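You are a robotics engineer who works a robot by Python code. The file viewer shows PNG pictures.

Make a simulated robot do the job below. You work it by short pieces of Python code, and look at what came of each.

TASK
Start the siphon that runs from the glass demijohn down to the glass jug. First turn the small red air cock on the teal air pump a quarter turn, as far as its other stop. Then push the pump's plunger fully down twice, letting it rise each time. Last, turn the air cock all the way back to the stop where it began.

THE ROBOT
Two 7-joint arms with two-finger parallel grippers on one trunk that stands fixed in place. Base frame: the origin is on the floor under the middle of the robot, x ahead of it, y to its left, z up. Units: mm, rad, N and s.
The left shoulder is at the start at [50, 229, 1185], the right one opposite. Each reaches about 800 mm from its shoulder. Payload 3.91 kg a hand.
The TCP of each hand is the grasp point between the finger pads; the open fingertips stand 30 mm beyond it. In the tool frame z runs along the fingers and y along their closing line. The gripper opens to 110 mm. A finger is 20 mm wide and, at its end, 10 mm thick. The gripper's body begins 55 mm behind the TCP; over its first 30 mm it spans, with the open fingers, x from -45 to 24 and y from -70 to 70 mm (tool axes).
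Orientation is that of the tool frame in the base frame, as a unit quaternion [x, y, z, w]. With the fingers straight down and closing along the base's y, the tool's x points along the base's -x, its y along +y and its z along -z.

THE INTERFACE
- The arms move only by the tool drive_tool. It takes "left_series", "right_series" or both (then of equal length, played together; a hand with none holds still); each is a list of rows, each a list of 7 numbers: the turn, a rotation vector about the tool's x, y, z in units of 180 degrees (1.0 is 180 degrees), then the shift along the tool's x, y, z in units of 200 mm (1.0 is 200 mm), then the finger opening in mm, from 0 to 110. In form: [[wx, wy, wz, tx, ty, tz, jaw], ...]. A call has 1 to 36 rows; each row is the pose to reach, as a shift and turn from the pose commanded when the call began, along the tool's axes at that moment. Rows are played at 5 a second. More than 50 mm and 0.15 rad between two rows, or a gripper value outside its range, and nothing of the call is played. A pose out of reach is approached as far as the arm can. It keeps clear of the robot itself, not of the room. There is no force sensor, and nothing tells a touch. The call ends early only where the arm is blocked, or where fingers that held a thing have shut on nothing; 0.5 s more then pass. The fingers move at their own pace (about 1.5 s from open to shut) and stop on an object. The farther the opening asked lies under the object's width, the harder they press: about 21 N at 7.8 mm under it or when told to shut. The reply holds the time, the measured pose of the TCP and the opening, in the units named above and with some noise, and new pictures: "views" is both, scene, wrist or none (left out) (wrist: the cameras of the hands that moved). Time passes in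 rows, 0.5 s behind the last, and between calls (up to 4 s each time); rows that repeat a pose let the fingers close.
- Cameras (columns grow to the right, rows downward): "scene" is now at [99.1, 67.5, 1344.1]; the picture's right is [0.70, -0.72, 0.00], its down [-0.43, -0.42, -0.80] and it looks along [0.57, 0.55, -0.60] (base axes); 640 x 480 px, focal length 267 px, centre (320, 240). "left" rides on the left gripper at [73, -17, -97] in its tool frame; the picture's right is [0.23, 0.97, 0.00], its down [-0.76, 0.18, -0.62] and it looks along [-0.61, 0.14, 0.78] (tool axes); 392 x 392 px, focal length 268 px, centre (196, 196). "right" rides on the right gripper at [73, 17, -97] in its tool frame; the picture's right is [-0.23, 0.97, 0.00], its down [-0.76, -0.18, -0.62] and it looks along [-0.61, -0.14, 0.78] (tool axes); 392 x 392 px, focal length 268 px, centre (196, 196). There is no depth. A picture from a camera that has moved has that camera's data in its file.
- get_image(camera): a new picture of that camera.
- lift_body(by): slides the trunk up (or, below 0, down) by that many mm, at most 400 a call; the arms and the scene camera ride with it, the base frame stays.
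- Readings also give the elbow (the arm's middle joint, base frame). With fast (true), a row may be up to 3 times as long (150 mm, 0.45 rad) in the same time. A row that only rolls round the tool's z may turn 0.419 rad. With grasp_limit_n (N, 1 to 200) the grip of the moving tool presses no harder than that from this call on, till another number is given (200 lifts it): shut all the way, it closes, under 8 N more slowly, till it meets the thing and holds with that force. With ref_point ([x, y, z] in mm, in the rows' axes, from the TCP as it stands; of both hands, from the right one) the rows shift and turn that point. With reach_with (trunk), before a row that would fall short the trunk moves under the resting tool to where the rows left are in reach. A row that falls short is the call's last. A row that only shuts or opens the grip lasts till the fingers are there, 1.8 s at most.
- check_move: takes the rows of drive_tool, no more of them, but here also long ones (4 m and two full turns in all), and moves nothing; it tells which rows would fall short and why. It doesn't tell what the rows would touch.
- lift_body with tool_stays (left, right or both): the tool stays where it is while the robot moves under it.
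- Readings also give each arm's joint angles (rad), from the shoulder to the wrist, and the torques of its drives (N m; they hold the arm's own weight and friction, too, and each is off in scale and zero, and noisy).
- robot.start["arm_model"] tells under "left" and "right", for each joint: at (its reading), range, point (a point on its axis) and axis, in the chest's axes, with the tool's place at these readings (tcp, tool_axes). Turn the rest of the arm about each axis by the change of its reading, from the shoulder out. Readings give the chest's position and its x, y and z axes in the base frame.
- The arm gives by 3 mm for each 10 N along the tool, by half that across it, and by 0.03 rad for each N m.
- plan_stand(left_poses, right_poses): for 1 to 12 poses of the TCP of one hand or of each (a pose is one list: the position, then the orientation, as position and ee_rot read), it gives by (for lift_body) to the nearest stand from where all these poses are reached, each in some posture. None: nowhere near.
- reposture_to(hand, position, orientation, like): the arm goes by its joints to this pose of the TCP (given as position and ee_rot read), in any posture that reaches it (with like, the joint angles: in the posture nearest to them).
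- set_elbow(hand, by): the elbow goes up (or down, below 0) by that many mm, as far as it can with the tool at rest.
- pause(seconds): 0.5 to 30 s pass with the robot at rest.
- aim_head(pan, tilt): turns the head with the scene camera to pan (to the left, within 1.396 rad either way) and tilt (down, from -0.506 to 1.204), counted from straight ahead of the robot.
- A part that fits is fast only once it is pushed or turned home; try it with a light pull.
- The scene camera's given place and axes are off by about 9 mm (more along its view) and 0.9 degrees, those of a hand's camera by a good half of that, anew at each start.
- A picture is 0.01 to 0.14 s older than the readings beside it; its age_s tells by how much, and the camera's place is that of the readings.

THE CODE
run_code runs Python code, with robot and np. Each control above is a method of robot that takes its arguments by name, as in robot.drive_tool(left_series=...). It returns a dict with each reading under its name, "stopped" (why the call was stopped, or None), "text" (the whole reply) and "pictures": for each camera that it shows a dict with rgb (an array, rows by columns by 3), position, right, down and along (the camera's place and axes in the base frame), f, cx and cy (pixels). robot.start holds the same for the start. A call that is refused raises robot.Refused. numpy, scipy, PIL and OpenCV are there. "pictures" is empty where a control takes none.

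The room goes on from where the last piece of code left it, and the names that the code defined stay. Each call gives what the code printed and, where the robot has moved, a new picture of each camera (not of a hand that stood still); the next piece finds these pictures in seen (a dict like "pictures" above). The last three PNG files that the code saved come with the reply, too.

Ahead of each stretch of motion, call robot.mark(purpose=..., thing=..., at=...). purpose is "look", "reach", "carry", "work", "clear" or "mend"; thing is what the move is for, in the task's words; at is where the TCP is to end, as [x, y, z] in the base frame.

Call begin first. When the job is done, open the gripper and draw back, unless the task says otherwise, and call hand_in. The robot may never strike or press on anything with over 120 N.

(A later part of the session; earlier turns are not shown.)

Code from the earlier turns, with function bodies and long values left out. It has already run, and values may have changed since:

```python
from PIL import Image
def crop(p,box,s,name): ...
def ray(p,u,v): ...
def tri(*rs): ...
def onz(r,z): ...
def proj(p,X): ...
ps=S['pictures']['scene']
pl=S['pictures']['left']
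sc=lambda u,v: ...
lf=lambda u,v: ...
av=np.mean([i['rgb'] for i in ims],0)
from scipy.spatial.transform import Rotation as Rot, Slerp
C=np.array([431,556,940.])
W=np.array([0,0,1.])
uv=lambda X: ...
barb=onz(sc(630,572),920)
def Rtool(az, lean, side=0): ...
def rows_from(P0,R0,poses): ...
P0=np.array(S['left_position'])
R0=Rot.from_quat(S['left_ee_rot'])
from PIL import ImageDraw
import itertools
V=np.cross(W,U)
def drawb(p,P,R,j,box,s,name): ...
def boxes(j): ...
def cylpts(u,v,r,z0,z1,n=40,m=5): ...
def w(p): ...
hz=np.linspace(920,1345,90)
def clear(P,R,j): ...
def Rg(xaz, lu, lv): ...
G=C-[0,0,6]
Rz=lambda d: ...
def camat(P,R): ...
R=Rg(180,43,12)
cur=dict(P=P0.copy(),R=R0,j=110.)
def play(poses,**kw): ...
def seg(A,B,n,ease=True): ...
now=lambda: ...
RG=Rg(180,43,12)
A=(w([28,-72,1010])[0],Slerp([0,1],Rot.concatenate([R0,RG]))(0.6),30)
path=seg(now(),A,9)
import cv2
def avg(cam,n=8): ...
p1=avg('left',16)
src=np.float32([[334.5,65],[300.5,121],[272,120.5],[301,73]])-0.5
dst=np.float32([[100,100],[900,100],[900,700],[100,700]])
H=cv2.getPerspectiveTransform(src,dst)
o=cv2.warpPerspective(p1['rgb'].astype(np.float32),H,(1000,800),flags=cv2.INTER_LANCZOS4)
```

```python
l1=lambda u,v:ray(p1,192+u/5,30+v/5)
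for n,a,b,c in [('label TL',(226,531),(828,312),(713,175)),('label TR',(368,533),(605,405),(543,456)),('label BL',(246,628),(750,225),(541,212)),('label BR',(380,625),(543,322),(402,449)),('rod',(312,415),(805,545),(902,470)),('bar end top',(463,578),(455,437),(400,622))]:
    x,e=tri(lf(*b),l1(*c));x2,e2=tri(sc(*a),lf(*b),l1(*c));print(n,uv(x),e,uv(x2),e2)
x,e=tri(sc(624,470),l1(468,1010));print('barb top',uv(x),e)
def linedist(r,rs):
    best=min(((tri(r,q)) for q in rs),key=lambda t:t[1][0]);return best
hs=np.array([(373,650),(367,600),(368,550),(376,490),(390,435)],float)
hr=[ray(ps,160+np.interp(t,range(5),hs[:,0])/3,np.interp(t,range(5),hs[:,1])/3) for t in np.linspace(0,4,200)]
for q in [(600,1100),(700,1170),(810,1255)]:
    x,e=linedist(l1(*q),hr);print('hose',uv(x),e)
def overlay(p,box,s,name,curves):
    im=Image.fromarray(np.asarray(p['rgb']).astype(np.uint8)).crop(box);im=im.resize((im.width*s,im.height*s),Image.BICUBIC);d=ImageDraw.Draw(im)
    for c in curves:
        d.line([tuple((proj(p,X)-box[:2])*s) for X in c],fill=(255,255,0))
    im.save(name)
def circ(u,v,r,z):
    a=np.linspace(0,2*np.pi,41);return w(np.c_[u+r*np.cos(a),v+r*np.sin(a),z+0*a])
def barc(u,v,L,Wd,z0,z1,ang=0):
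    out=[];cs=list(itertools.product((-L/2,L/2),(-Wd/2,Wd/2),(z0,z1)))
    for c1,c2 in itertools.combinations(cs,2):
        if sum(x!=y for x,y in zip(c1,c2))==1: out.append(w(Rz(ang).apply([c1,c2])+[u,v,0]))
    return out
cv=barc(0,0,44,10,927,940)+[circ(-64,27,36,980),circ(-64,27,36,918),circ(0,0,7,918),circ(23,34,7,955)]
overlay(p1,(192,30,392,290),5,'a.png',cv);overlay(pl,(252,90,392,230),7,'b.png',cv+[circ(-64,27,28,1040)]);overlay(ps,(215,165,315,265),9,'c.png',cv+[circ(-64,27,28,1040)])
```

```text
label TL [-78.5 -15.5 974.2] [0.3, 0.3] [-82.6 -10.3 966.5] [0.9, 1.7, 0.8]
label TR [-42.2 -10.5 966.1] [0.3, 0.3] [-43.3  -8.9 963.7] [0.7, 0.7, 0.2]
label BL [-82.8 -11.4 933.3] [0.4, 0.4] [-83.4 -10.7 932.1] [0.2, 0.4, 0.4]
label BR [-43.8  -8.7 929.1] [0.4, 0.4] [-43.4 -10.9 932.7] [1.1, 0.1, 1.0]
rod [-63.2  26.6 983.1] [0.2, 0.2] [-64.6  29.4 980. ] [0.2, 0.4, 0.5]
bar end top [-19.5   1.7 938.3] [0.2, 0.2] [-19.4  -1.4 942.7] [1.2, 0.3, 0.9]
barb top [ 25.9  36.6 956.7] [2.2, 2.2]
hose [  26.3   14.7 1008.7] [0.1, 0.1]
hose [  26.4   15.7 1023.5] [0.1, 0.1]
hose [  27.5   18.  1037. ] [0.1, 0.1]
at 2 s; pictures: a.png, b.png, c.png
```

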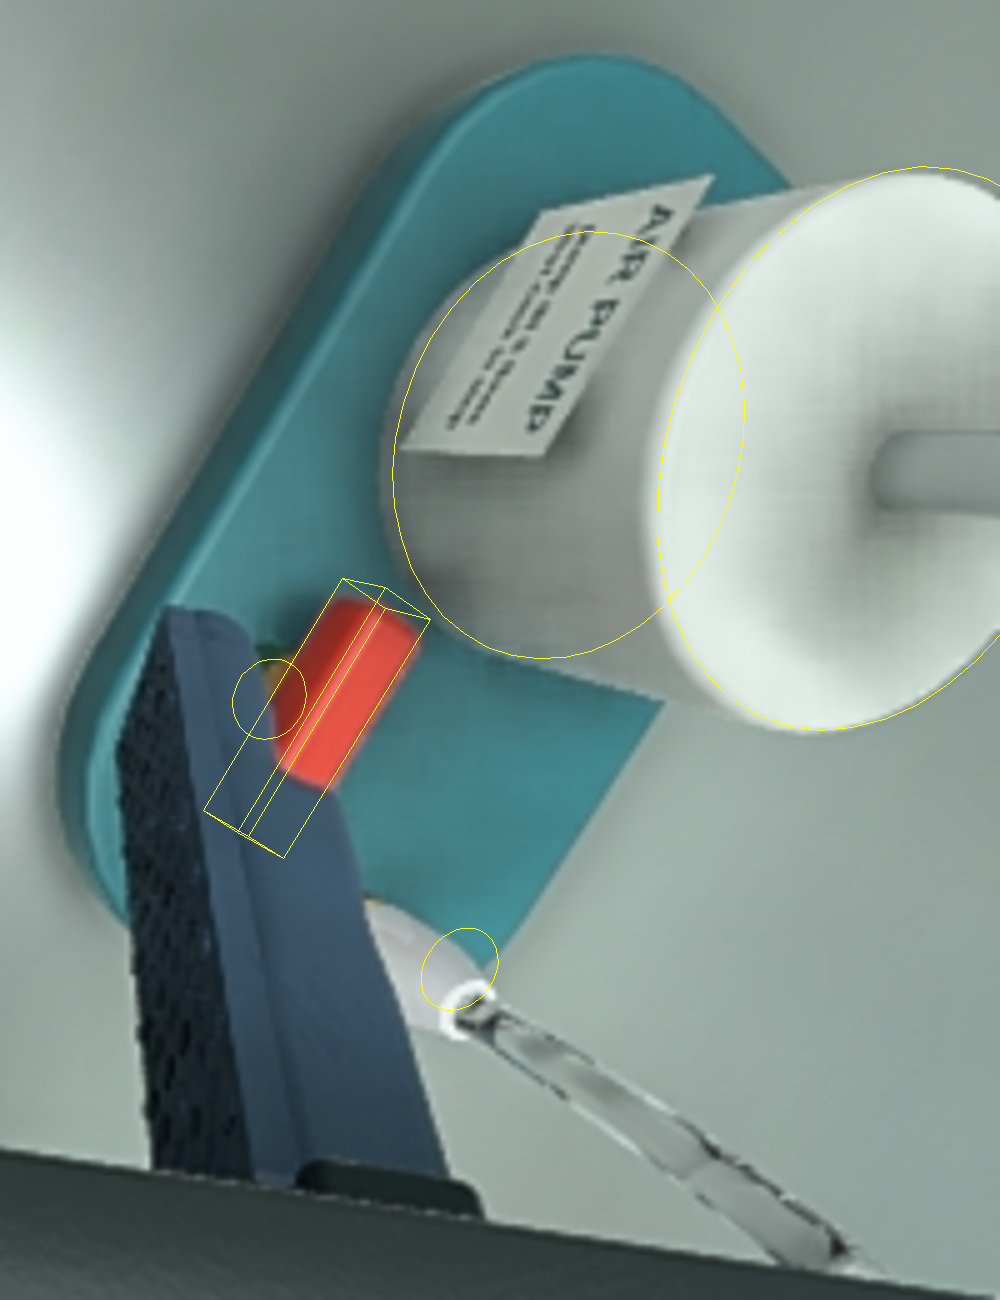

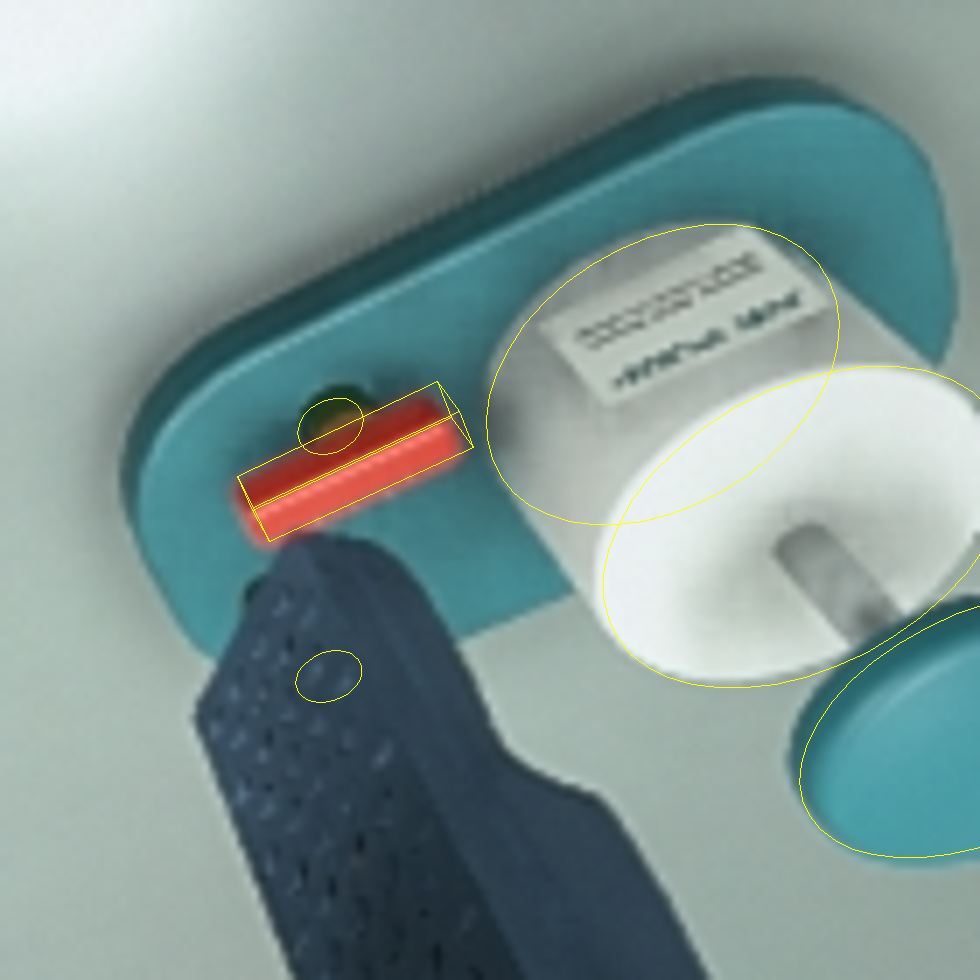

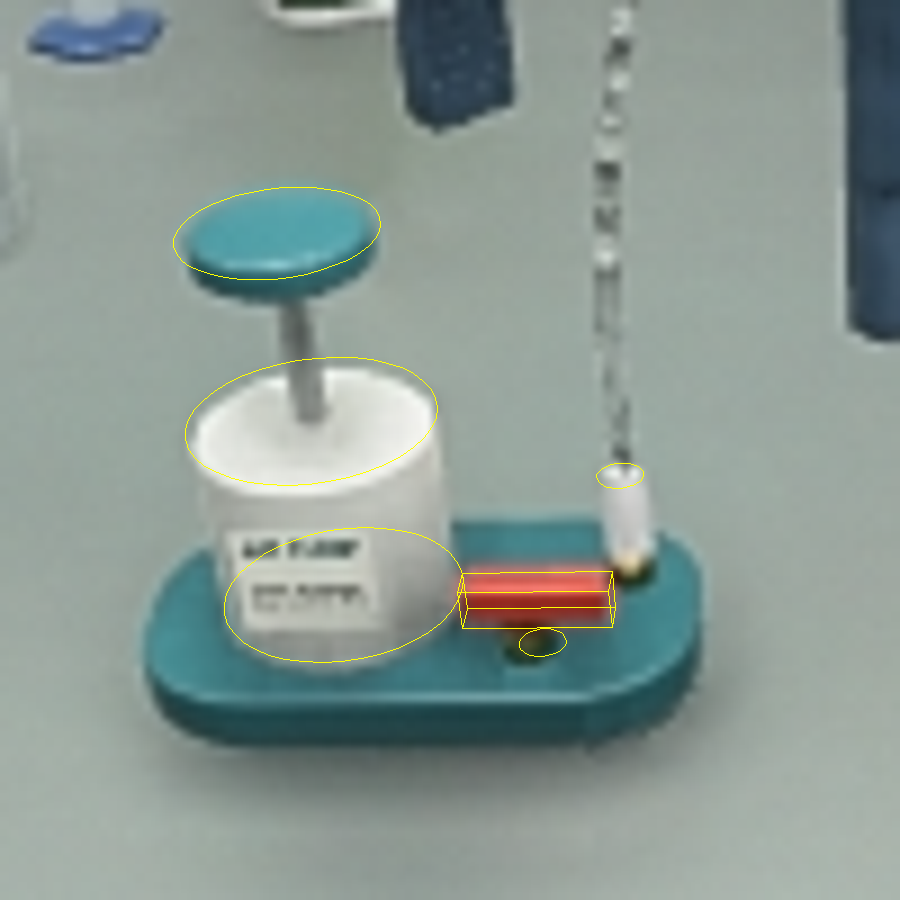

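```python
for q in [(468,1010),(600,1100),(700,1170),(810,1255)]:
    o,d=l1(*q);X=o+d*((w([0,34,0])[0]-o)@V)/(d@V);print('hose at v=34',uv(X))
hose=np.c_[np.interp(hz,[920,1010,1056,1108,1151,1249,1305,1345],[27,27,31,41,55,110,157,214]),np.interp(hz,[920,1151,1345],[34,28,15]),hz]
OB={'hose':(w(hose),4),'barb':(w(cylpts(27,34,7.5,918,957)),0),'cyl':(w(cylpts(-64,26,37,918,980)),0),'knob':(w(cylpts(-64,26,28,1028,1042)),0)}
G=w([-2,0,933.5])[0]
def gp(t,lu,lv,back=0,d=3.5,G_=None):
    R=Rz(t)*Rg(180,lu,lv);return (G if G_ is None else G_)-R.apply([0,0,30-d+back]),R
for t in (-90,-60,-30,-15,-4,15,30,45,60,75,94):
    print('t',t)
    for lv in (10,15,20,25,30):
        s=''
        for lu in (-40,-30,-20,-10,0,10,20,30):
            c=clear(*gp(t,lu,lv),16);k=min(c,key=c.get);s+='%6.0f%s'%(c[k],k[0])
        print('  lv',lv,s)
crop(seen['scene'],(240,120,360,250),7,'a.png')
crop(seen['scene'],(480,60,640,250),5,'b.png')
```

```text
hose at v=34 [ 27.6  34.  961.3]
hose at v=34 [ 27.6  34.  991.4]
hose at v=34 [  27.8   34.  1009.4]
hose at v=34 [  28.7   34.  1026.3]
t -90
  lv 10    -17k   -22k   -22k   -22k   -21k    -8k     5c     9c
  lv 15    -16k   -22k   -22k   -22k   -22k    -7k     4c     5k
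  lv 20    -15k   -22k   -22k   -22k   -21k    -7k     2c     2k
  lv 25    -15k   -22k   -22k   -22k   -21k   -10k    -4k    -1k
  lv 30    -17c   -22k   -22k   -22k   -21k   -11k   -10k    -2k
t -60
  lv 10    -20k   -22k   -22k   -17k    -6h    -1h    12k    12c
  lv 15    -21k   -22k   -22k   -17k    -9k    -1k    10k    12c
  lv 20    -22k   -22k   -22k   -17k   -12k    -4k     8k    13c
  lv 25    -22k   -22k   -22k   -17k   -13k    -6k     7k    14c
  lv 30    -22k   -22k   -22k   -17k    -8k    -6k     6k    14c
t -30
  lv 10    -22k   -22k   -21k   -10k    -6h    -6h    -6h     5h
  lv 15    -21k   -22k   -21k    -4k    -3k     2h     2h     7h
  lv 20    -19k   -22k   -21k    -4k     0k    10h    10h    13h
  lv 25    -19k   -22k   -21k    -4k     9k    15k    18b    17b
  lv 30    -20k   -21k   -20k    -3k    15k    18b    18b    17b
t -15
  lv 10    -20k   -22k   -21k    -9h   -10h   -10h   -10h    -5h
  lv 15    -21k   -22k   -21k    -4k    -2h    -3h    -3h    -2h
  lv 20    -22k   -22k   -20k    -3k     6h     5h     5h     5h
  lv 25    -22k   -21k   -18k    -2k    14h    13h    13h    14h
  lv 30    -22k   -21k   -14k    -1k    15k    17b    17b    17b
t -4
  lv 10    -22k   -22k   -22k    -7k   -14h   -15h   -15h   -10h
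  lv 15    -22k   -22k   -21k    -6k    -7h    -7h    -7h    -7h
  lv 20    -22k   -22k   -18k    -5k     1h     0h    -1h    -0h
  lv 25    -22k   -21k   -14k    -3k     9h     8h     7h     8h
  lv 30    -18k   -17k   -10k    -0k    13k    16h    15h    15h
t 15
  lv 10    -21k   -22k   -21k   -13k   -11h   -24h   -25h   -16h
  lv 15    -22k   -22k   -17k   -10k   -11h   -17h   -18h   -17h
  lv 20    -15k   -15k   -12k    -5k    -9h   -10h   -10h   -10h
  lv 25     -8k    -8k    -7k    -1k    -1h    -3h    -4h    -5h
  lv 30     -1k    -1k    -1k     4k     7h     4h     3h     2h
t 30
  lv 10    -17k   -18k   -18k   -13k    -7h   -24h   -24h   -20h
  lv 15    -10k   -11k   -11k    -8k    -7h   -24h   -26h   -20h
  lv 20     -4k    -4k    -4k    -3k    -7h   -19h   -19h   -19h
  lv 25      3k     3k     3k     4k    -6h   -11h   -13h   -13h
  lv 30      7c     9k    10k     9h    -4h    -6h    -6h    -7h
t 45
  lv 10     -8k    -9k   -10k    -9k    -7k   -23h   -26h   -21h
  lv 15     -1k    -2k    -2k    -2k    -6h   -23h   -25h   -21h
  lv 20      6k     5k     4k     5k    -6h   -23h   -26h   -21h
  lv 25     10c    10c    10c    10h    -5h   -20h   -21h   -20h
  lv 30     10c    10c    10c    10h    -5h   -14h   -16h   -16h
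t 60
  lv 10     -1k    -4k    -5k    -5k    -7h   -26h   -31h   -19h
  lv 15      6k     4k     2k     2k    -7h   -24h   -26h   -19h
  lv 20     10c    10c    11k     8h    -7h   -24h   -26h   -20h
  lv 25     10c    10c    11c     8h    -7h   -24h   -25h   -19h
  lv 30     10c    10c    11c     8h    -7h   -22h   -23h   -20h
t 75
  lv 10      8k    -1k    -4k    -5k   -11h   -34h   -26h   -16h
  lv 15     12c     7k     4k     3k   -11h   -31h   -26h   -16h
  lv 20     12c    12c    13c     4h   -11h   -26h   -26h   -17h
  lv 25     12c    13c    13c     4h   -11h   -24h   -26h   -17h
  lv 30     12c    13c    14c     4h   -11h   -26h   -25h   -16h
t 94
  lv 10     12c     9k    -2k    -8k   -20h   -26h   -22h   -11k
  lv 15     13c    12c     2k    -4h   -20h   -39h   -22h   -11h
  lv 20     13c    14c    11k    -4h   -20h   -28h   -22h   -11h
  lv 25     14c    13c    11h    -4h   -20h   -26h   -22h   -10h
  lv 30     14c    14c    11h    -4h   -20h   -26h   -22h   -10h
at 2 s; pictures: a.png, b.png
```

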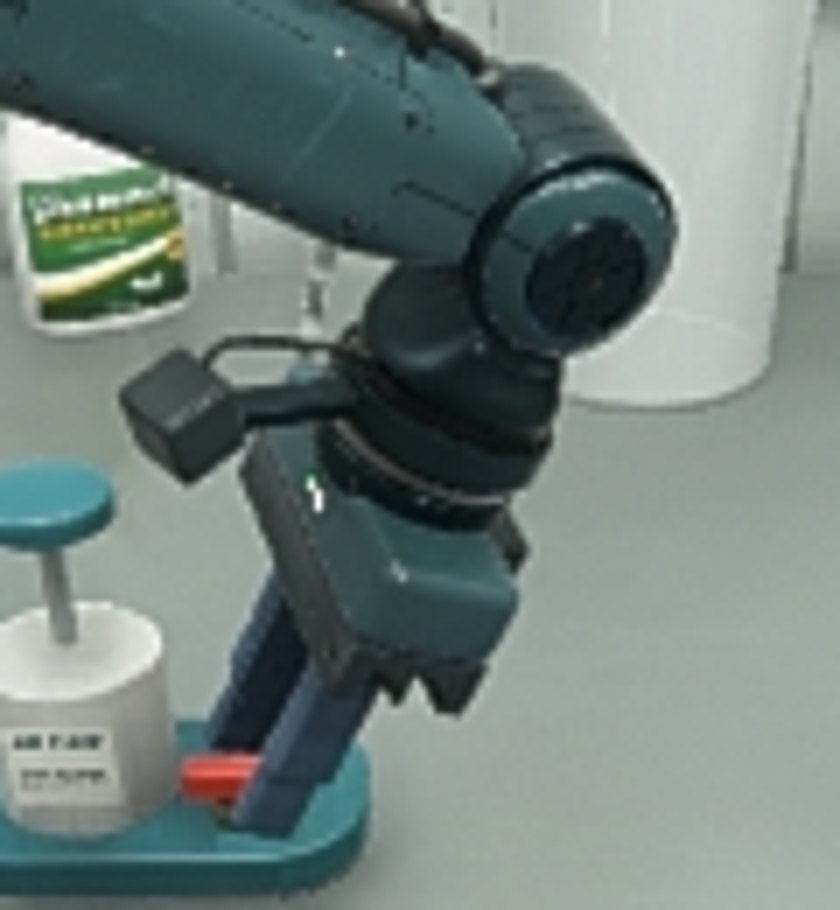

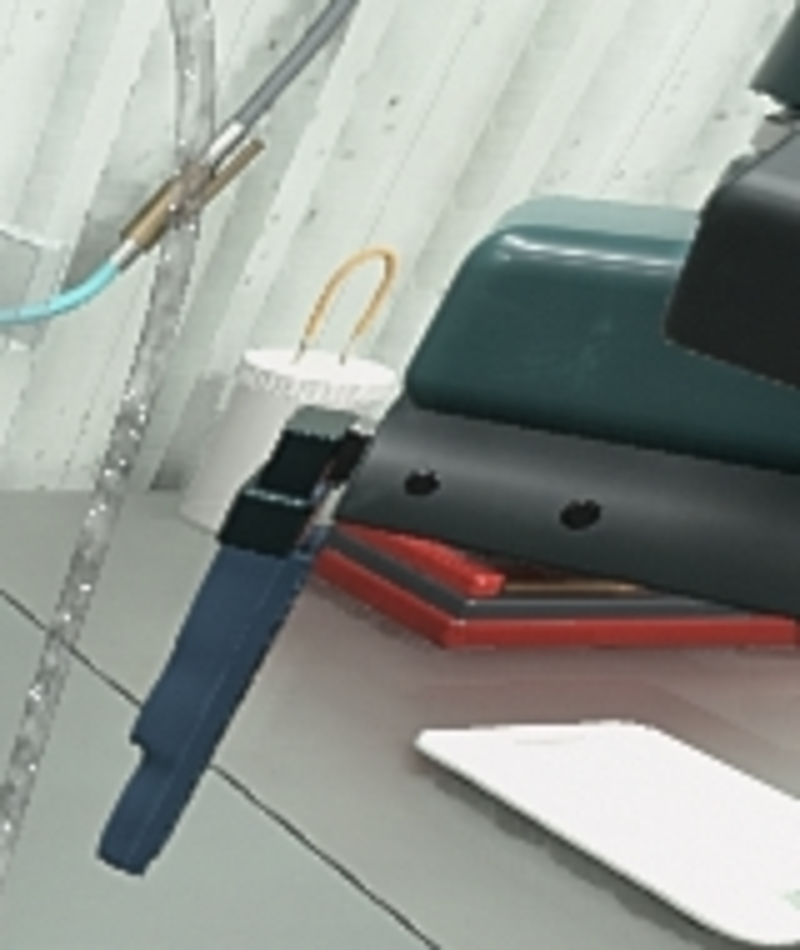

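```python
def boxes(j):
    h=j/2
    B=[((-24,24),(-59,59),(-102,-55)),((-45,-24),(-22,22),(-105,-55)),((-36,36),(-36,36),(-230,-100)),((60,98),(-36,0),(-126,-86))]
    for s in (1,-1):
        B.append(((-10,10),tuple(sorted((s*h,s*(h+11)))),(0,30)))
        B.append(((-12,12),tuple(sorted((s*h,s*(h+19)))),(-55,3)))
    return B
LV=26
lus=lambda t:float(np.interp(t,[-10,0,30,60,92,100],[1,0,-8,-17,-24,-25]))
for t in (-4,0,10,20,30,45,60,75,94):print(t,{k:float(v) for k,v in clear(*gp(t,lus(t),LV),16).items()})
pre=(*gp(0,0,LV,back=25),26)
path=seg(now(),pre,6)
print([float(min(clear(*p).values())) for p in path])
chk=robot.check_move(left_series=rows_from(cur['P'],cur['R'],path+[(*gp(t,lus(t),LV),14) for t in (0,30,60,94)]+[(*gp(90,lus(90),LV,back=50),26),(w([-64,26,1085])[0],Rg(-110,0,0),0),(w([-64,26,1020])[0],Rg(-110,0,0),0)]))['text'];print(chk)
if 'every row' in chk:
    robot.mark(purpose='reach',thing='small red air cock',at=list(pre[0]))
    r=play(path)
    p2=avg('left',10);s2=avg('scene',6)
    cv=barc(1,0,43,10,927,940)+[circ(-64,26,36,980),circ(-64,26,36,918),circ(-2,0,7,918)]
    overlay(p2,(150,60,392,290),4,'a.png',cv);crop(p2,(180,110,300,230),8,'b.png');crop(s2,(215,150,325,260),8,'c.png')
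```

```text
-4 {'hose': 12.5, 'barb': 16.5, 'cyl': 15.7, 'knob': 12.6}
0 {'hose': 11.6, 'barb': 17.0, 'cyl': 14.9, 'knob': 11.3}
10 {'hose': 13.9, 'barb': 18.9, 'cyl': 11.9, 'knob': 6.6}
20 {'hose': 19.6, 'barb': 21.5, 'cyl': 10.4, 'knob': 4.7}
30 {'hose': 25.9, 'barb': 24.3, 'cyl': 9.4, 'knob': 7.1}
45 {'hose': 22.5, 'barb': 26.8, 'cyl': 9.6, 'knob': 15.2}
60 {'hose': 20.9, 'barb': 25.9, 'cyl': 10.5, 'knob': 21.5}
75 {'hose': 20.1, 'barb': 22.5, 'cyl': 12.6, 'knob': 25.0}
94 {'hose': 17.7, 'barb': 18.0, 'cyl': 12.5, 'knob': 32.8}
[38.4, 33.7, 28.6, 24.3, 19.9, 17.0]
every row is in reach
stopped None t 4.0 pos [414.6 542.3 981.8] err [1.  0.8 2. ] rot err [-0.3  0.1 -0.2] grip 26.9
 q [-0.11, 1.81, -0.187, 1.845, 1.279, -1.023, -0.351] tau [5.53, 11.92, 6.03, -0.48, -0.38, -0.01, -0.03] chest [0.5, -0.4, 1184.4]
at 4 s; pictures: scene, left, a.png, b.png, c.png
```

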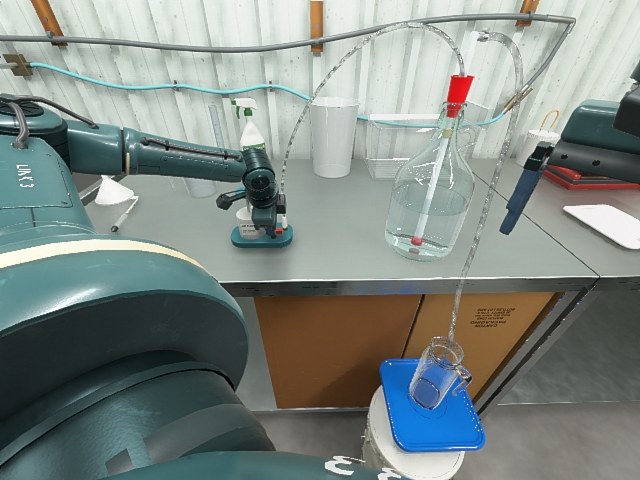

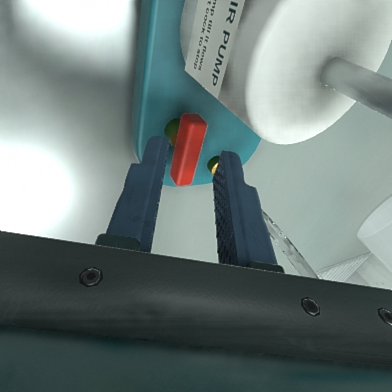

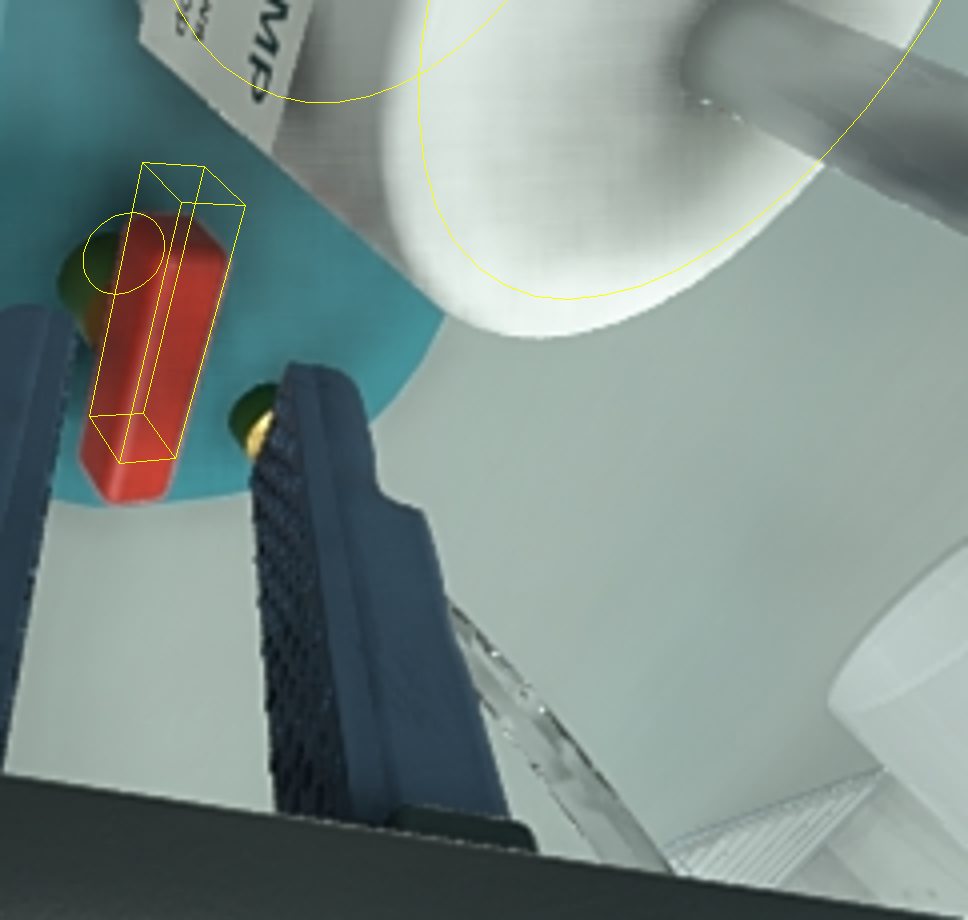

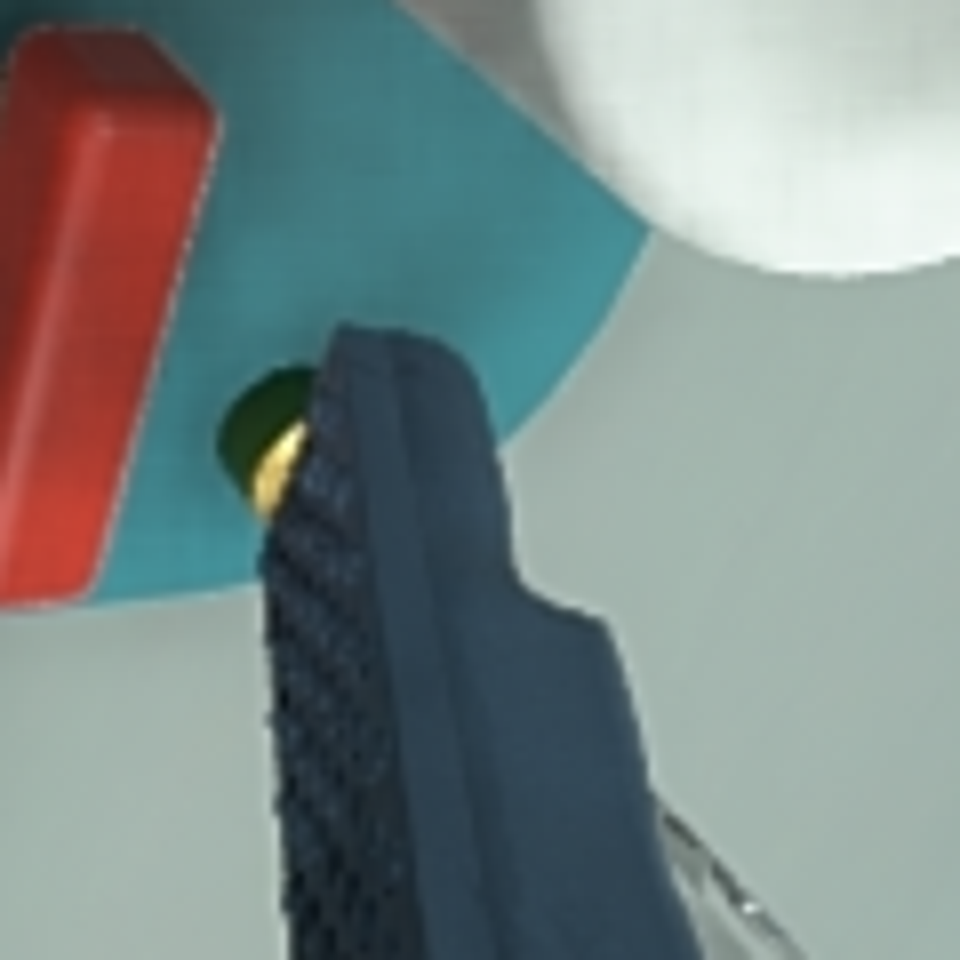

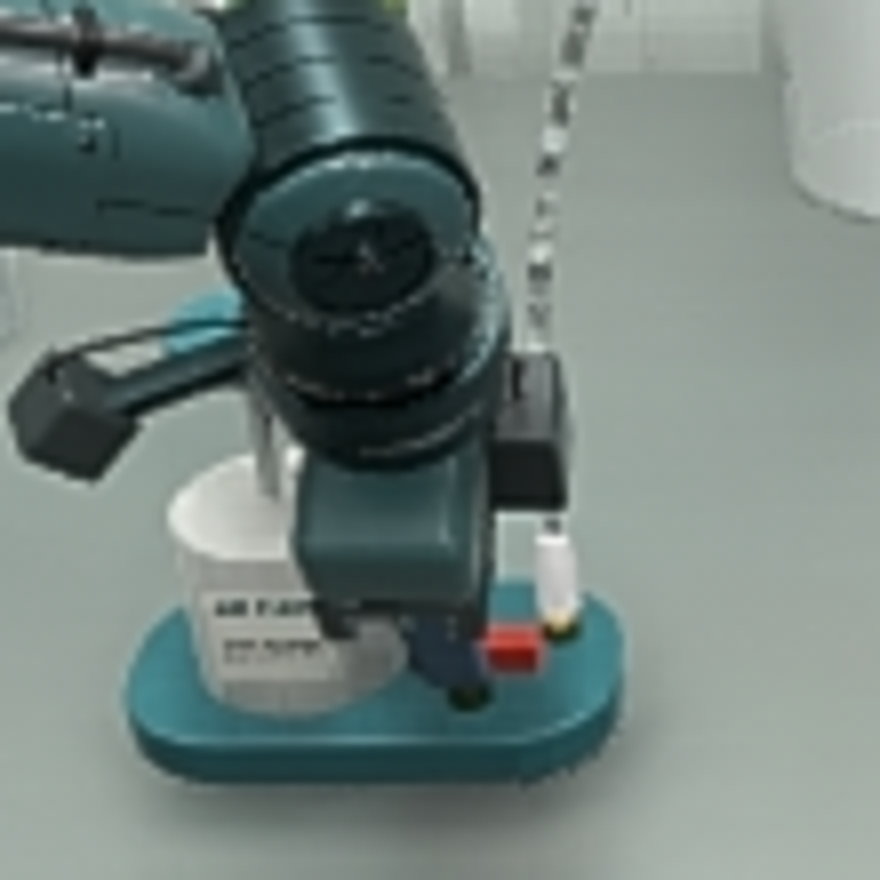

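```python
r2=r
rs=[robot.get_image(camera='left') for i in range(10)]
print(rs[0].keys())
crop(p2,(130,90,270,230),7,'a.png')
crop(p2,(170,0,392,160),5,'b.png')
im=Image.new('RGB',(1200,700))
a=Image.fromarray(av.astype(np.uint8))
im.paste(a.crop((45,105,105,175)).resize((600,700),Image.BICUBIC),(0,0));im.paste(a.crop((265,135,325,205)).resize((600,700),Image.BICUBIC),(600,0));im.save('c.png')
```

```text
dict_keys(['stopped', 'text', 'taken', 'pictures'])
at 4 s; pictures: a.png, b.png, c.png
```

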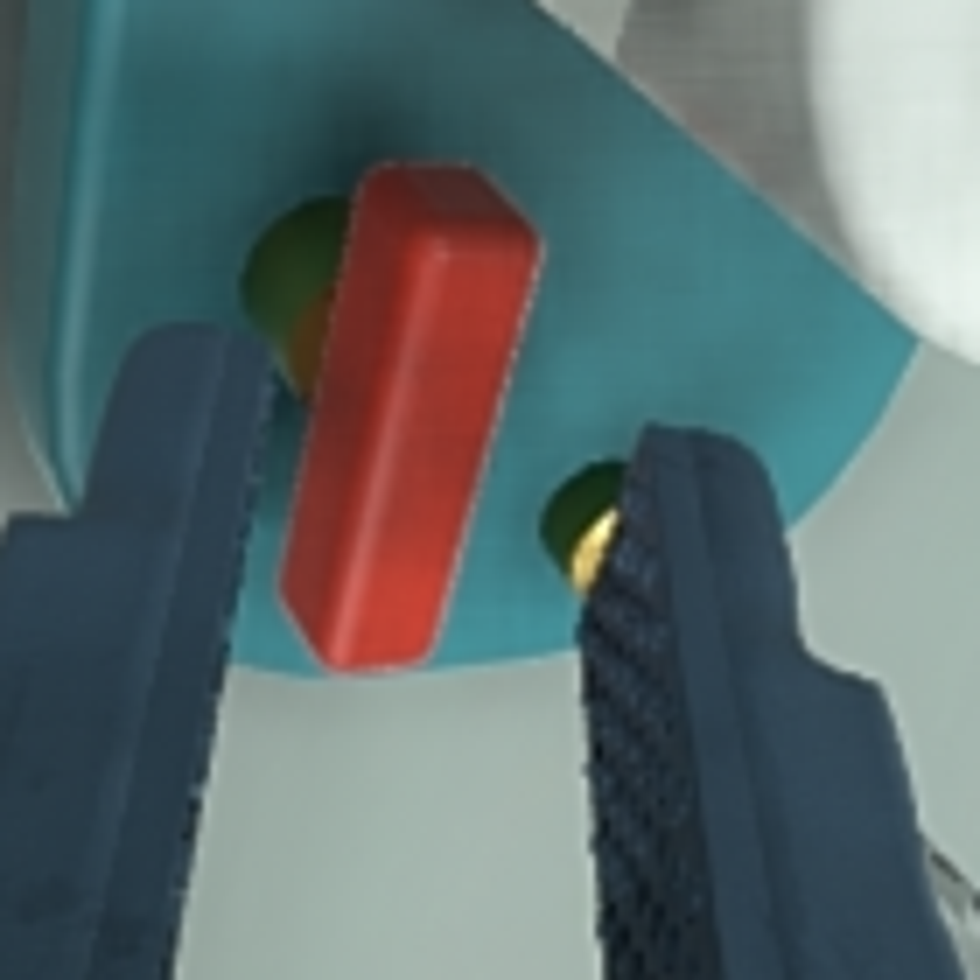

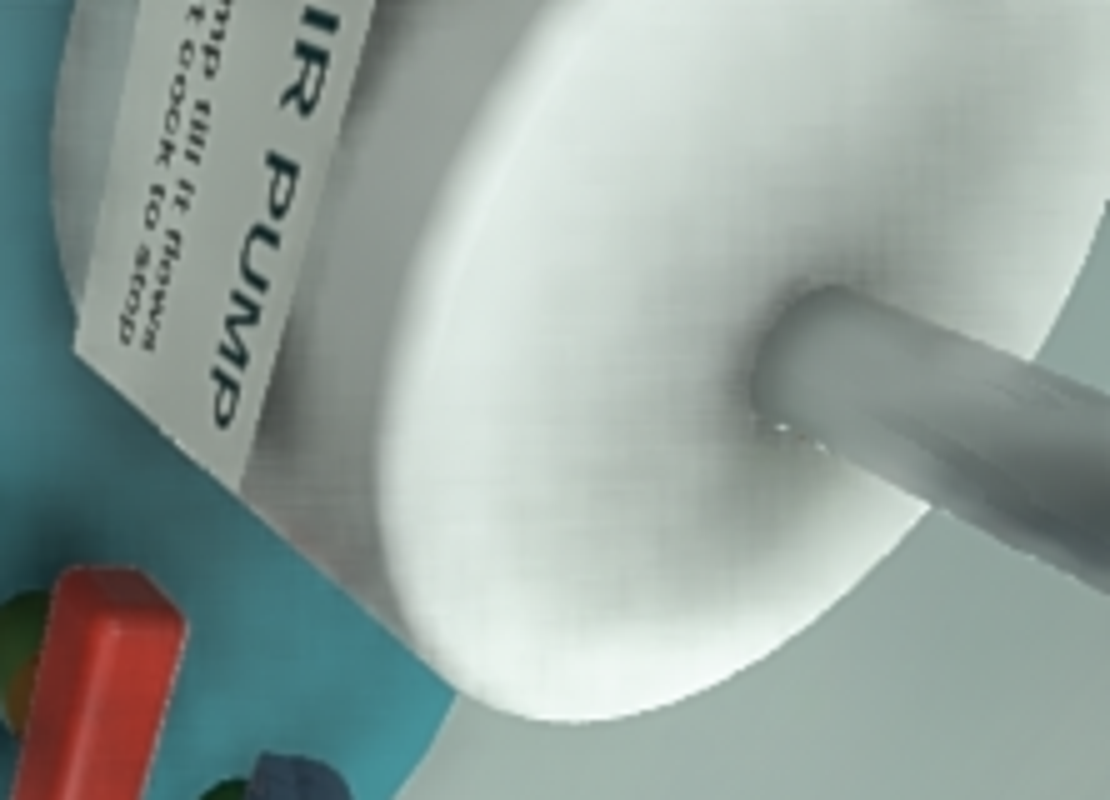

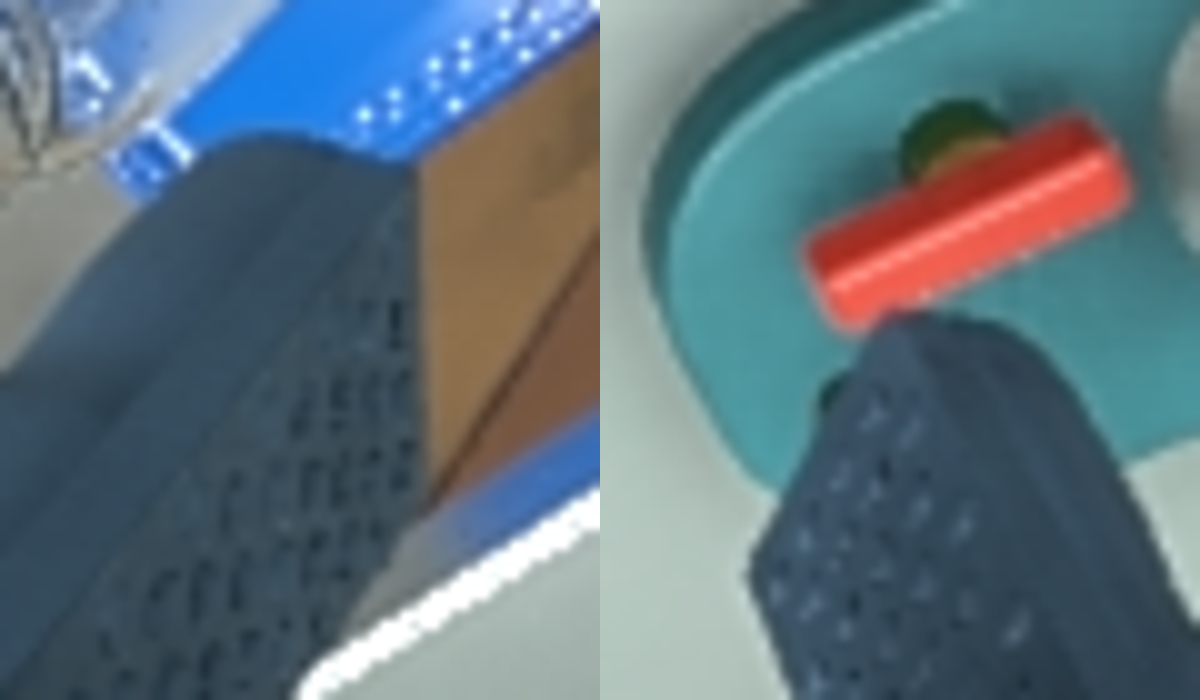

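```python
from scipy.optimize import least_squares
from scipy.spatial import ConvexHull
def corr(p,d):
    M=np.c_[p['right'],p['down'],p['along']];u_,s_,vt=np.linalg.svd(M);M=u_@vt
    M2=M@Rot.from_rotvec(np.radians(d[:3])).as_matrix()
    q=dict(p);q.update(position=np.array(p['position'])+M@d[3:6],right=M2[:,0],down=M2[:,1],along=M2[:,2]);return q
def projs(p,X):
    v=np.atleast_2d(X)-p['position'];z=v@p['along']
    return np.c_[p['cx']+p['f']*(v@p['right'])/z,p['cy']+p['f']*(v@p['down'])/z]
def sil(p,X,pts):
    h=ConvexHull(projs(p,X));return (np.array(pts)@h.equations[:,:2].T+h.equations[:,2]).max(1)
T=lambda o,s,L:np.array(L,float)/s+o
def sph(n=60):
    i=np.arange(n)+.5;ph=np.arccos(1-2*i/n);th=np.pi*(1+5**.5)*i
    return np.r_[np.c_[np.cos(th)*np.sin(ph),np.sin(th)*np.sin(ph),np.cos(ph)],np.eye(3),-np.eye(3)]
SP=sph()
def barpts(m,ang=0):
    rr=1.8;cs=np.array(list(itertools.product((m['u0']+rr,m['u1']-rr),(-m['bw']/2+rr,m['bw']/2-rr),(m['z0']+rr,m['z1']-rr))))
    return Rz(ang).apply((cs[:,None]+rr*SP[None]).reshape(-1,3))
def rcyl(u,v,r,z0,z1,rr=2):
    return np.vstack([cylpts(u,v,r,z0,z0,60,1)]+[cylpts(u,v,r-rr+rr*np.cos(a),z1-rr+rr*np.sin(a),0,60,1) for a in np.radians([0,30,60,90])])
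pw=lambda m,X:w(Rz(m['yaw']).apply(np.atleast_2d(X).astype(float))+[m['ou'],m['ov'],0])
M0=dict(ou=0,ov=-2,yaw=0,zb=920,u0=-20,u1=23,bw=10,z0=932,z1=944,cu=-62,cv=26,cr=35,cz=984,sr=8,lu0=-81,lu1=-41,lv=-10,lz0=936,lz1=968,fw=9,ft=30,kr=27,kz0=1032,kz1=1044)
views={'s':ps,'0':pl,'1':p1,'2':p2}
obs={
 'bar':{'s':T((215,165),9,[(480,567),(540,566),(595,565),(612,595),(590,624),(480,624),(460,595)]),
        '0':T((205,135),10,[(850,215),(950,168),(1050,120),(1112,150),(1100,225),(1000,272),(920,305),(817,290)]),
        '1':T((192,30),5,[(285,682),(320,622),(355,597),(402,617),(405,668),(370,725),(340,772)]),
        '2':T((130,90),7,[(420,162),(508,198),(528,310),(485,470),(445,615),(385,671),(302,632),(290,540),(320,385),(347,240)])},
 'stem':{'s':T((215,165),9,[(502,640),(528,664),(556,640)]),'0':T((205,135),10,[(898,155),(915,118),(955,97),(1000,118)]),'1':T((192,30),5,[(275,643)]),'2':T((130,90),7,[(330,197),(275,220),(241,285),(262,345),(295,388)])},
 'cyl':{'s':T((215,165),9,[(192,450),(230,392),(350,367),(420,392),(447,510),(452,615),(400,657),(320,670),(250,650),(210,560)]),
        '0':T((252,90),7,[(483,400),(515,315),(600,245),(690,220),(860,305),(520,515),(580,605),(660,668),(730,681),(800,668)]),
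        '1':T((192,30),5,[(380,470),(405,350),(470,272),(780,192),(910,173),(980,193),(405,585),(520,662),(640,693),(810,733),(900,708),(980,652)]),
        '2':T((170,0),5,[(65,30),(51,150),(65,275),(300,555),(400,645),(500,710),(580,722),(700,692),(800,632),(900,540),(1060,310),(1100,220)])},
 'knob':{'s':T((215,165),9,[(184,245),(220,200),(290,186),(355,203),(377,240),(350,282),(280,301),(215,290)]),'0':T((252,90),7,[(788,760),(815,690),(900,615),(970,594),(820,825),(900,864),(970,862)])}}
lab={'s':T((215,165),9,[(226,531),(368,533),(246,628),(380,625)]),'0':T((252,90),7,[(828,312),(605,405),(750,225),(543,322)]),'1':T((192,30),5,[(713,175),(543,456),(541,212),(402,449)]),'2':T((170,0),5,[(np.nan,0),(239,495),(np.nan,0),(74,349)])}
Mt=R0.inv().apply(np.array([pl['right'],pl['down'],pl['along']]))
ptool=dict(position=np.array([73.4,-17,-97.3]),right=Mt[0],down=Mt[1],along=Mt[2],f=268.5,cx=196,cy=196)
fing=[((1,-55),T((45,105),10,(418,165))),((-1,-55),T((45,105),10,(430,505))),((1,55),T((205,135),10,(888,312))),((-1,55),T((205,135),10,(748,570))),((1,13.3),T((130,90),7,(645,424))),((-1,13.3),T((130,90),7,(578,622))),((1,-13.3),T((130,90),7,(260,333)))]
keys=list(M0)
def unpack(x):
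    return dict(zip(keys,x[:len(keys)])),x[len(keys):len(keys)+6],x[len(keys)+6:len(keys)+12],x[len(keys)+12:].reshape(-1,6)
def res(x,show=False):
    m,dh,ds,dv=unpack(x);out={}
    cams={'s':corr(ps,ds)}
    for i,k in enumerate([k for k in views if k!='s']):cams[k]=corr(views[k],dh+dv[i])
    mod={'bar':barpts(m),'stem':cylpts(0,0,m['sr'],m['zb'],m['z0'],40,2),'cyl':rcyl(m['cu'],m['cv'],m['cr'],m['zb'],m['cz']),'knob':np.r_[rcyl(m['cu'],m['cv'],m['kr'],m['kz0']+3,m['kz1'],3),cylpts(m['cu'],m['cv'],m['kr']-2,m['kz0'],0,60,1)]}
    for n in obs:
        for k in obs[n]:out[n+k]=sil(cams[k],pw(m,mod[n]),obs[n][k])/0.5
    L=pw(m,[[m['lu0'],m['lv'],m['lz1']],[m['lu1'],m['lv'],m['lz1']],[m['lu0'],m['lv'],m['lz0']],[m['lu1'],m['lv'],m['lz0']]])
    for k in lab:
        e=projs(cams[k],L)-lab[k];out['lab'+k]=e[~np.isnan(e[:,0])].ravel()/0.6
    ct=corr(ptool,dh)
    out['fing']=np.concatenate([proj(ct,[s*m['fw'],y,m['ft']])-q for (s,y),q in fing])/1.5
    out['prior']=np.r_[dh[:3]/0.4,dh[3:]/3.5,ds[:3]/0.6,ds[3:]/6,(m['fw']-9.5)/1,(m['ft']-30)/0.7]
    out['pv']=(dv/[.1,.1,.1,.6,.6,.6]).ravel()
    if show:
        for k in out:print(k,out[k])
    return np.concatenate(list(out.values()))
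x0=np.r_[[M0[k] for k in keys],np.zeros(12+18)].astype(float)
sol=least_squares(lambda d:res(x0+d),np.zeros(len(x0)),loss='soft_l1',f_scale=2,max_nfev=30)
X=x0+sol.x;m,dh,ds,dv=unpack(X);res(X,True)
sd=np.sqrt(np.diag(np.linalg.pinv(sol.jac.T@sol.jac)))
print({k:(round(float(v),1),round(float(s),1)) for (k,v),s in zip(m.items(),sd)},dh,ds)
```

```text
bars [ 0.3  0.4  0.5  0.   0.4  0.2 -0.1]
bar0 [ 0.6  0.5  0.6 -0.2  1.3  1.4  0.7  0.9]
bar1 [-1.  -0.6  0.2  0.4 -0.3 -0.4 -0.8]
bar2 [-0.2 -0.1 -0.1  0.1 -0.1 -0.6  0.1 -0.3  0.   0.6]
stems [ 0.  -0.2  0.2]
stem0 [-0.3 -0.2  0.3  0.3]
stem1 [-0.1]
stem2 [-0.1 -0.1 -0.2  0.5 -0.2]
cyls [-0.4  0.4  0.3 -0.2 -0.6 -0.1  0.6  0.1 -0.4  0.8]
cyl0 [-1.3  0.8  1.1  0.5  0.1  0.8  1.5 -0.8  0.2  0.2]
cyl1 [-0.9  1.8  1.1  0.3 -0.1 -1.1  0.  -0.1 -0.9 -0.2 -0.1  2.1]
cyl2 [ 0.1 -0.8 -0.9  0.3  0.8 -0.8 -0.5  0.6  0.8  0.2 -0.3 -0.6]
knobs [-0.  -0.3 -0.5 -0.9  0.6  0.  -0.3 -0.7]
knob0 [-0.1 -0.6  0.9  0.3 -0.2 -0.   0.9]
labs [-0.  -0.  -0.4 -0.6  0.1 -0.1  0.4  0.2]
lab0 [ 1.  -1.8  0.6  0.6 -1.2  0.4 -1.   0.8]
lab1 [-0.1  0.3 -0.2 -0.4  0.3  0.1 -0.3 -0.3]
lab2 [ 0.1 -0.2  0.1  0.3]
fing [ 0.4  0.1  0.1 -0.5  0.1 -0.7 -0.3 -0.1 -0.9 -0.6 -0.8 -0.1  2.6  1.1]
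prior [-1.  -0.8  0.   0.7 -0.5  0.1  0.3  0.4 -0.1  0.  -0.1 -0.5  0.1 -0.8]
pv [-0.1 -0.   0.1  0.1  0.1  0.3 -0.7 -0.4  0.2 -0.5  0.9  0.4  0.4  0.1
 -0.3  0.1 -0.4 -1.3]
{'ou': (-0.5, 0.8), 'ov': (-2.7, 0.9), 'yaw': (0.2, 0.5), 'zb': (921.1, 1.4), 'u0': (-17.7, 0.3), 'u1': (25.4, 0.4), 'bw': (11.0, 0.4), 'z0': (934.0, 1.4), 'z1': (947.7, 1.3), 'cu': (-59.7, 0.4), 'cv': (26.3, 0.5), 'cr': (35.1, 0.2), 'cz': (983.4, 1.2), 'sr': (7.7, 0.2), 'lu0': (-79.3, 0.6), 'lu1': (-40.1, 0.4), 'lv': (-9.5, 0.5), 'lz0': (937.1, 1.4), 'lz1': (970.7, 1.3), 'fw': (9.6, 0.4), 'ft': (29.4, 0.7), 'kr': (25.2, 0.5), 'kz0': (1035.8, 1.3), 'kz1': (1048.8, 1.3)} [-0.4 -0.3  0.   2.6 -1.6  0.4] [ 0.2  0.2 -0.1  0.2 -0.8 -2.7]
at 4 s; pictures: none, as the robot has not moved
```

```python
cur['P']=cur['P']+[1,1.1,0.8]
G=pw(m,[0,0,(m['z0']+m['z1'])/2])[0];print(G)
OB['cyl']=(pw(m,cylpts(m['cu'],m['cv'],35.5,921,984)),0);OB['knob']=(pw(m,cylpts(m['cu'],m['cv'],25.5,1036,1049)),0)
D=2.8
lus=lambda t:float(np.interp(t,[-10,0,15,30,60,92,100],[2,1.5,0,-5,-15,-22,-23]))
for t in (-4,0,10,20,30,45,60,75,94):print(t,{k:float(v) for k,v in clear(*gp(t,lus(t),LV,d=D),16).items()})
g0=gp(0,lus(0),LV,d=D)
robot.mark(purpose='reach',thing='small red air cock',at=list(g0[0]))
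r=play(seg(now(),(*g0,24),3)+[(*g0,0)],grasp_limit_n=10)
def show(ang,name='a.png',n=5):
    p=avg('left',n);q=corr(p,dh)
    def hull(Xs):
        Xs=pw(m,Xs);h=ConvexHull(projs(q,Xs));return Xs[np.r_[h.vertices,h.vertices[0]]]
    overlay(q,(70,0,392,290),3,name,[hull(barpts(m,ang)),hull(rcyl(m['cu'],m['cv'],m['cr'],m['zb'],m['cz']))])
    return p
p3=show(0)
```

```text
[428.7 554.4 940.9]
-4 {'hose': 14.4, 'barb': 17.6, 'cyl': 16.4, 'knob': 14.8}
0 {'hose': 12.8, 'barb': 17.9, 'cyl': 15.4, 'knob': 13.8}
10 {'hose': 11.3, 'barb': 19.4, 'cyl': 13.4, 'knob': 11.3}
20 {'hose': 14.8, 'barb': 21.7, 'cyl': 11.5, 'knob': 9.3}
30 {'hose': 22.2, 'barb': 24.5, 'cyl': 10.8, 'knob': 9.9}
45 {'hose': 22.8, 'barb': 27.9, 'cyl': 10.7, 'knob': 16.9}
60 {'hose': 20.7, 'barb': 27.7, 'cyl': 12.5, 'knob': 22.4}
75 {'hose': 19.4, 'barb': 25.0, 'cyl': 12.3, 'knob': 25.2}
94 {'hose': 17.2, 'barb': 20.3, 'cyl': 10.9, 'knob': 32.0}
stopped None t 5.9 pos [421.1 544.9 966.6] err [ 0.3 -0.6  1.3] rot err [-0.4 -0.1 -0. ] grip 16.0
 q [-0.288, 1.78, -0.031, 1.81, 1.239, -1.038, -0.335] tau [7.02, 11.03, 6.16, -1.27, -0.9, 0.29, -0.04] chest [0.3, -0.6, 1184.5]
at 6 s; pictures: scene, left, a.png
```

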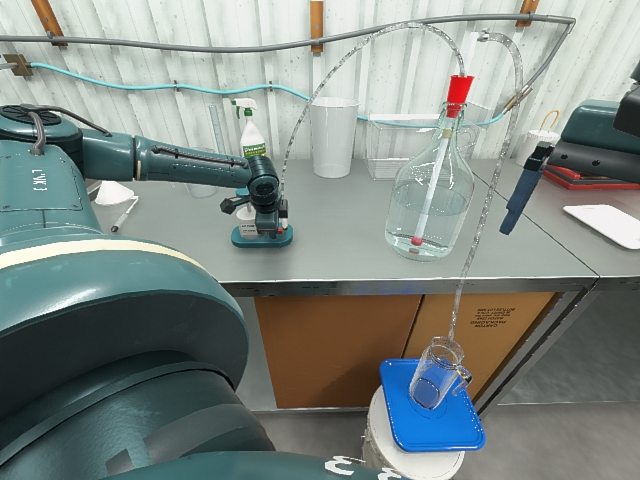

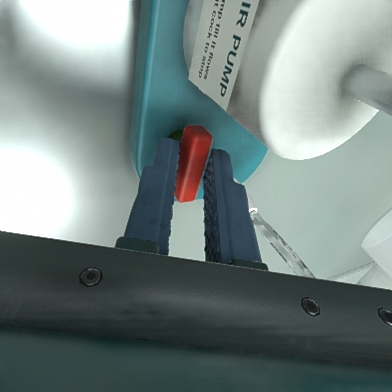

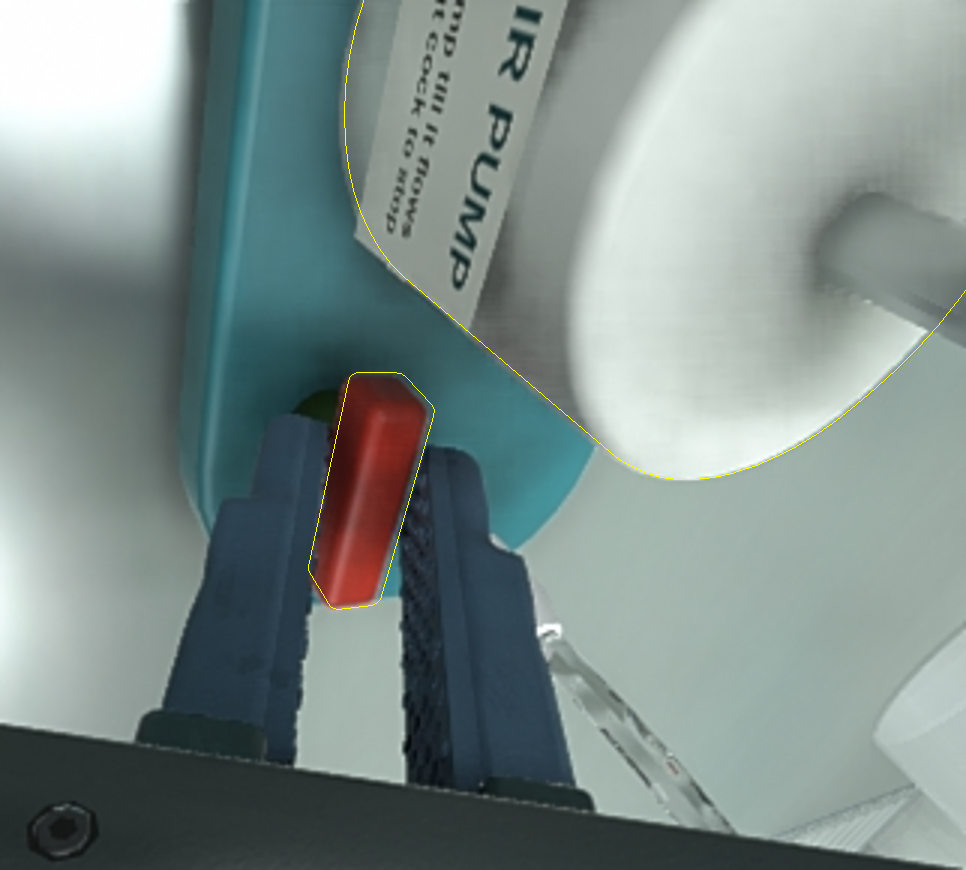

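```python
tp=lambda t,j=0,back=0:(*gp(t,lus(t),LV,back=back,d=D),j)
robot.mark(purpose='work',thing='small red air cock',at=list(tp(12)[0]))
r=play([tp(4),tp(8),tp(12)])
p4=show(12);show(0,'b.png');
```

```text
stopped None t 7.1 pos [423.  544.4 967.7] err [0.7 0.  2.4] rot err [ 0.   0.  -0.5] grip 19.0
 q [-0.45, 1.843, 0.098, 1.791, 1.251, -1.075, -0.105] tau [5.8, 9.63, 4.91, -0.37, -0.01, 0.1, 0.28] chest [0.3, -0.5, 1184.4]
at 7 s; pictures: scene, left, a.png, b.png
```

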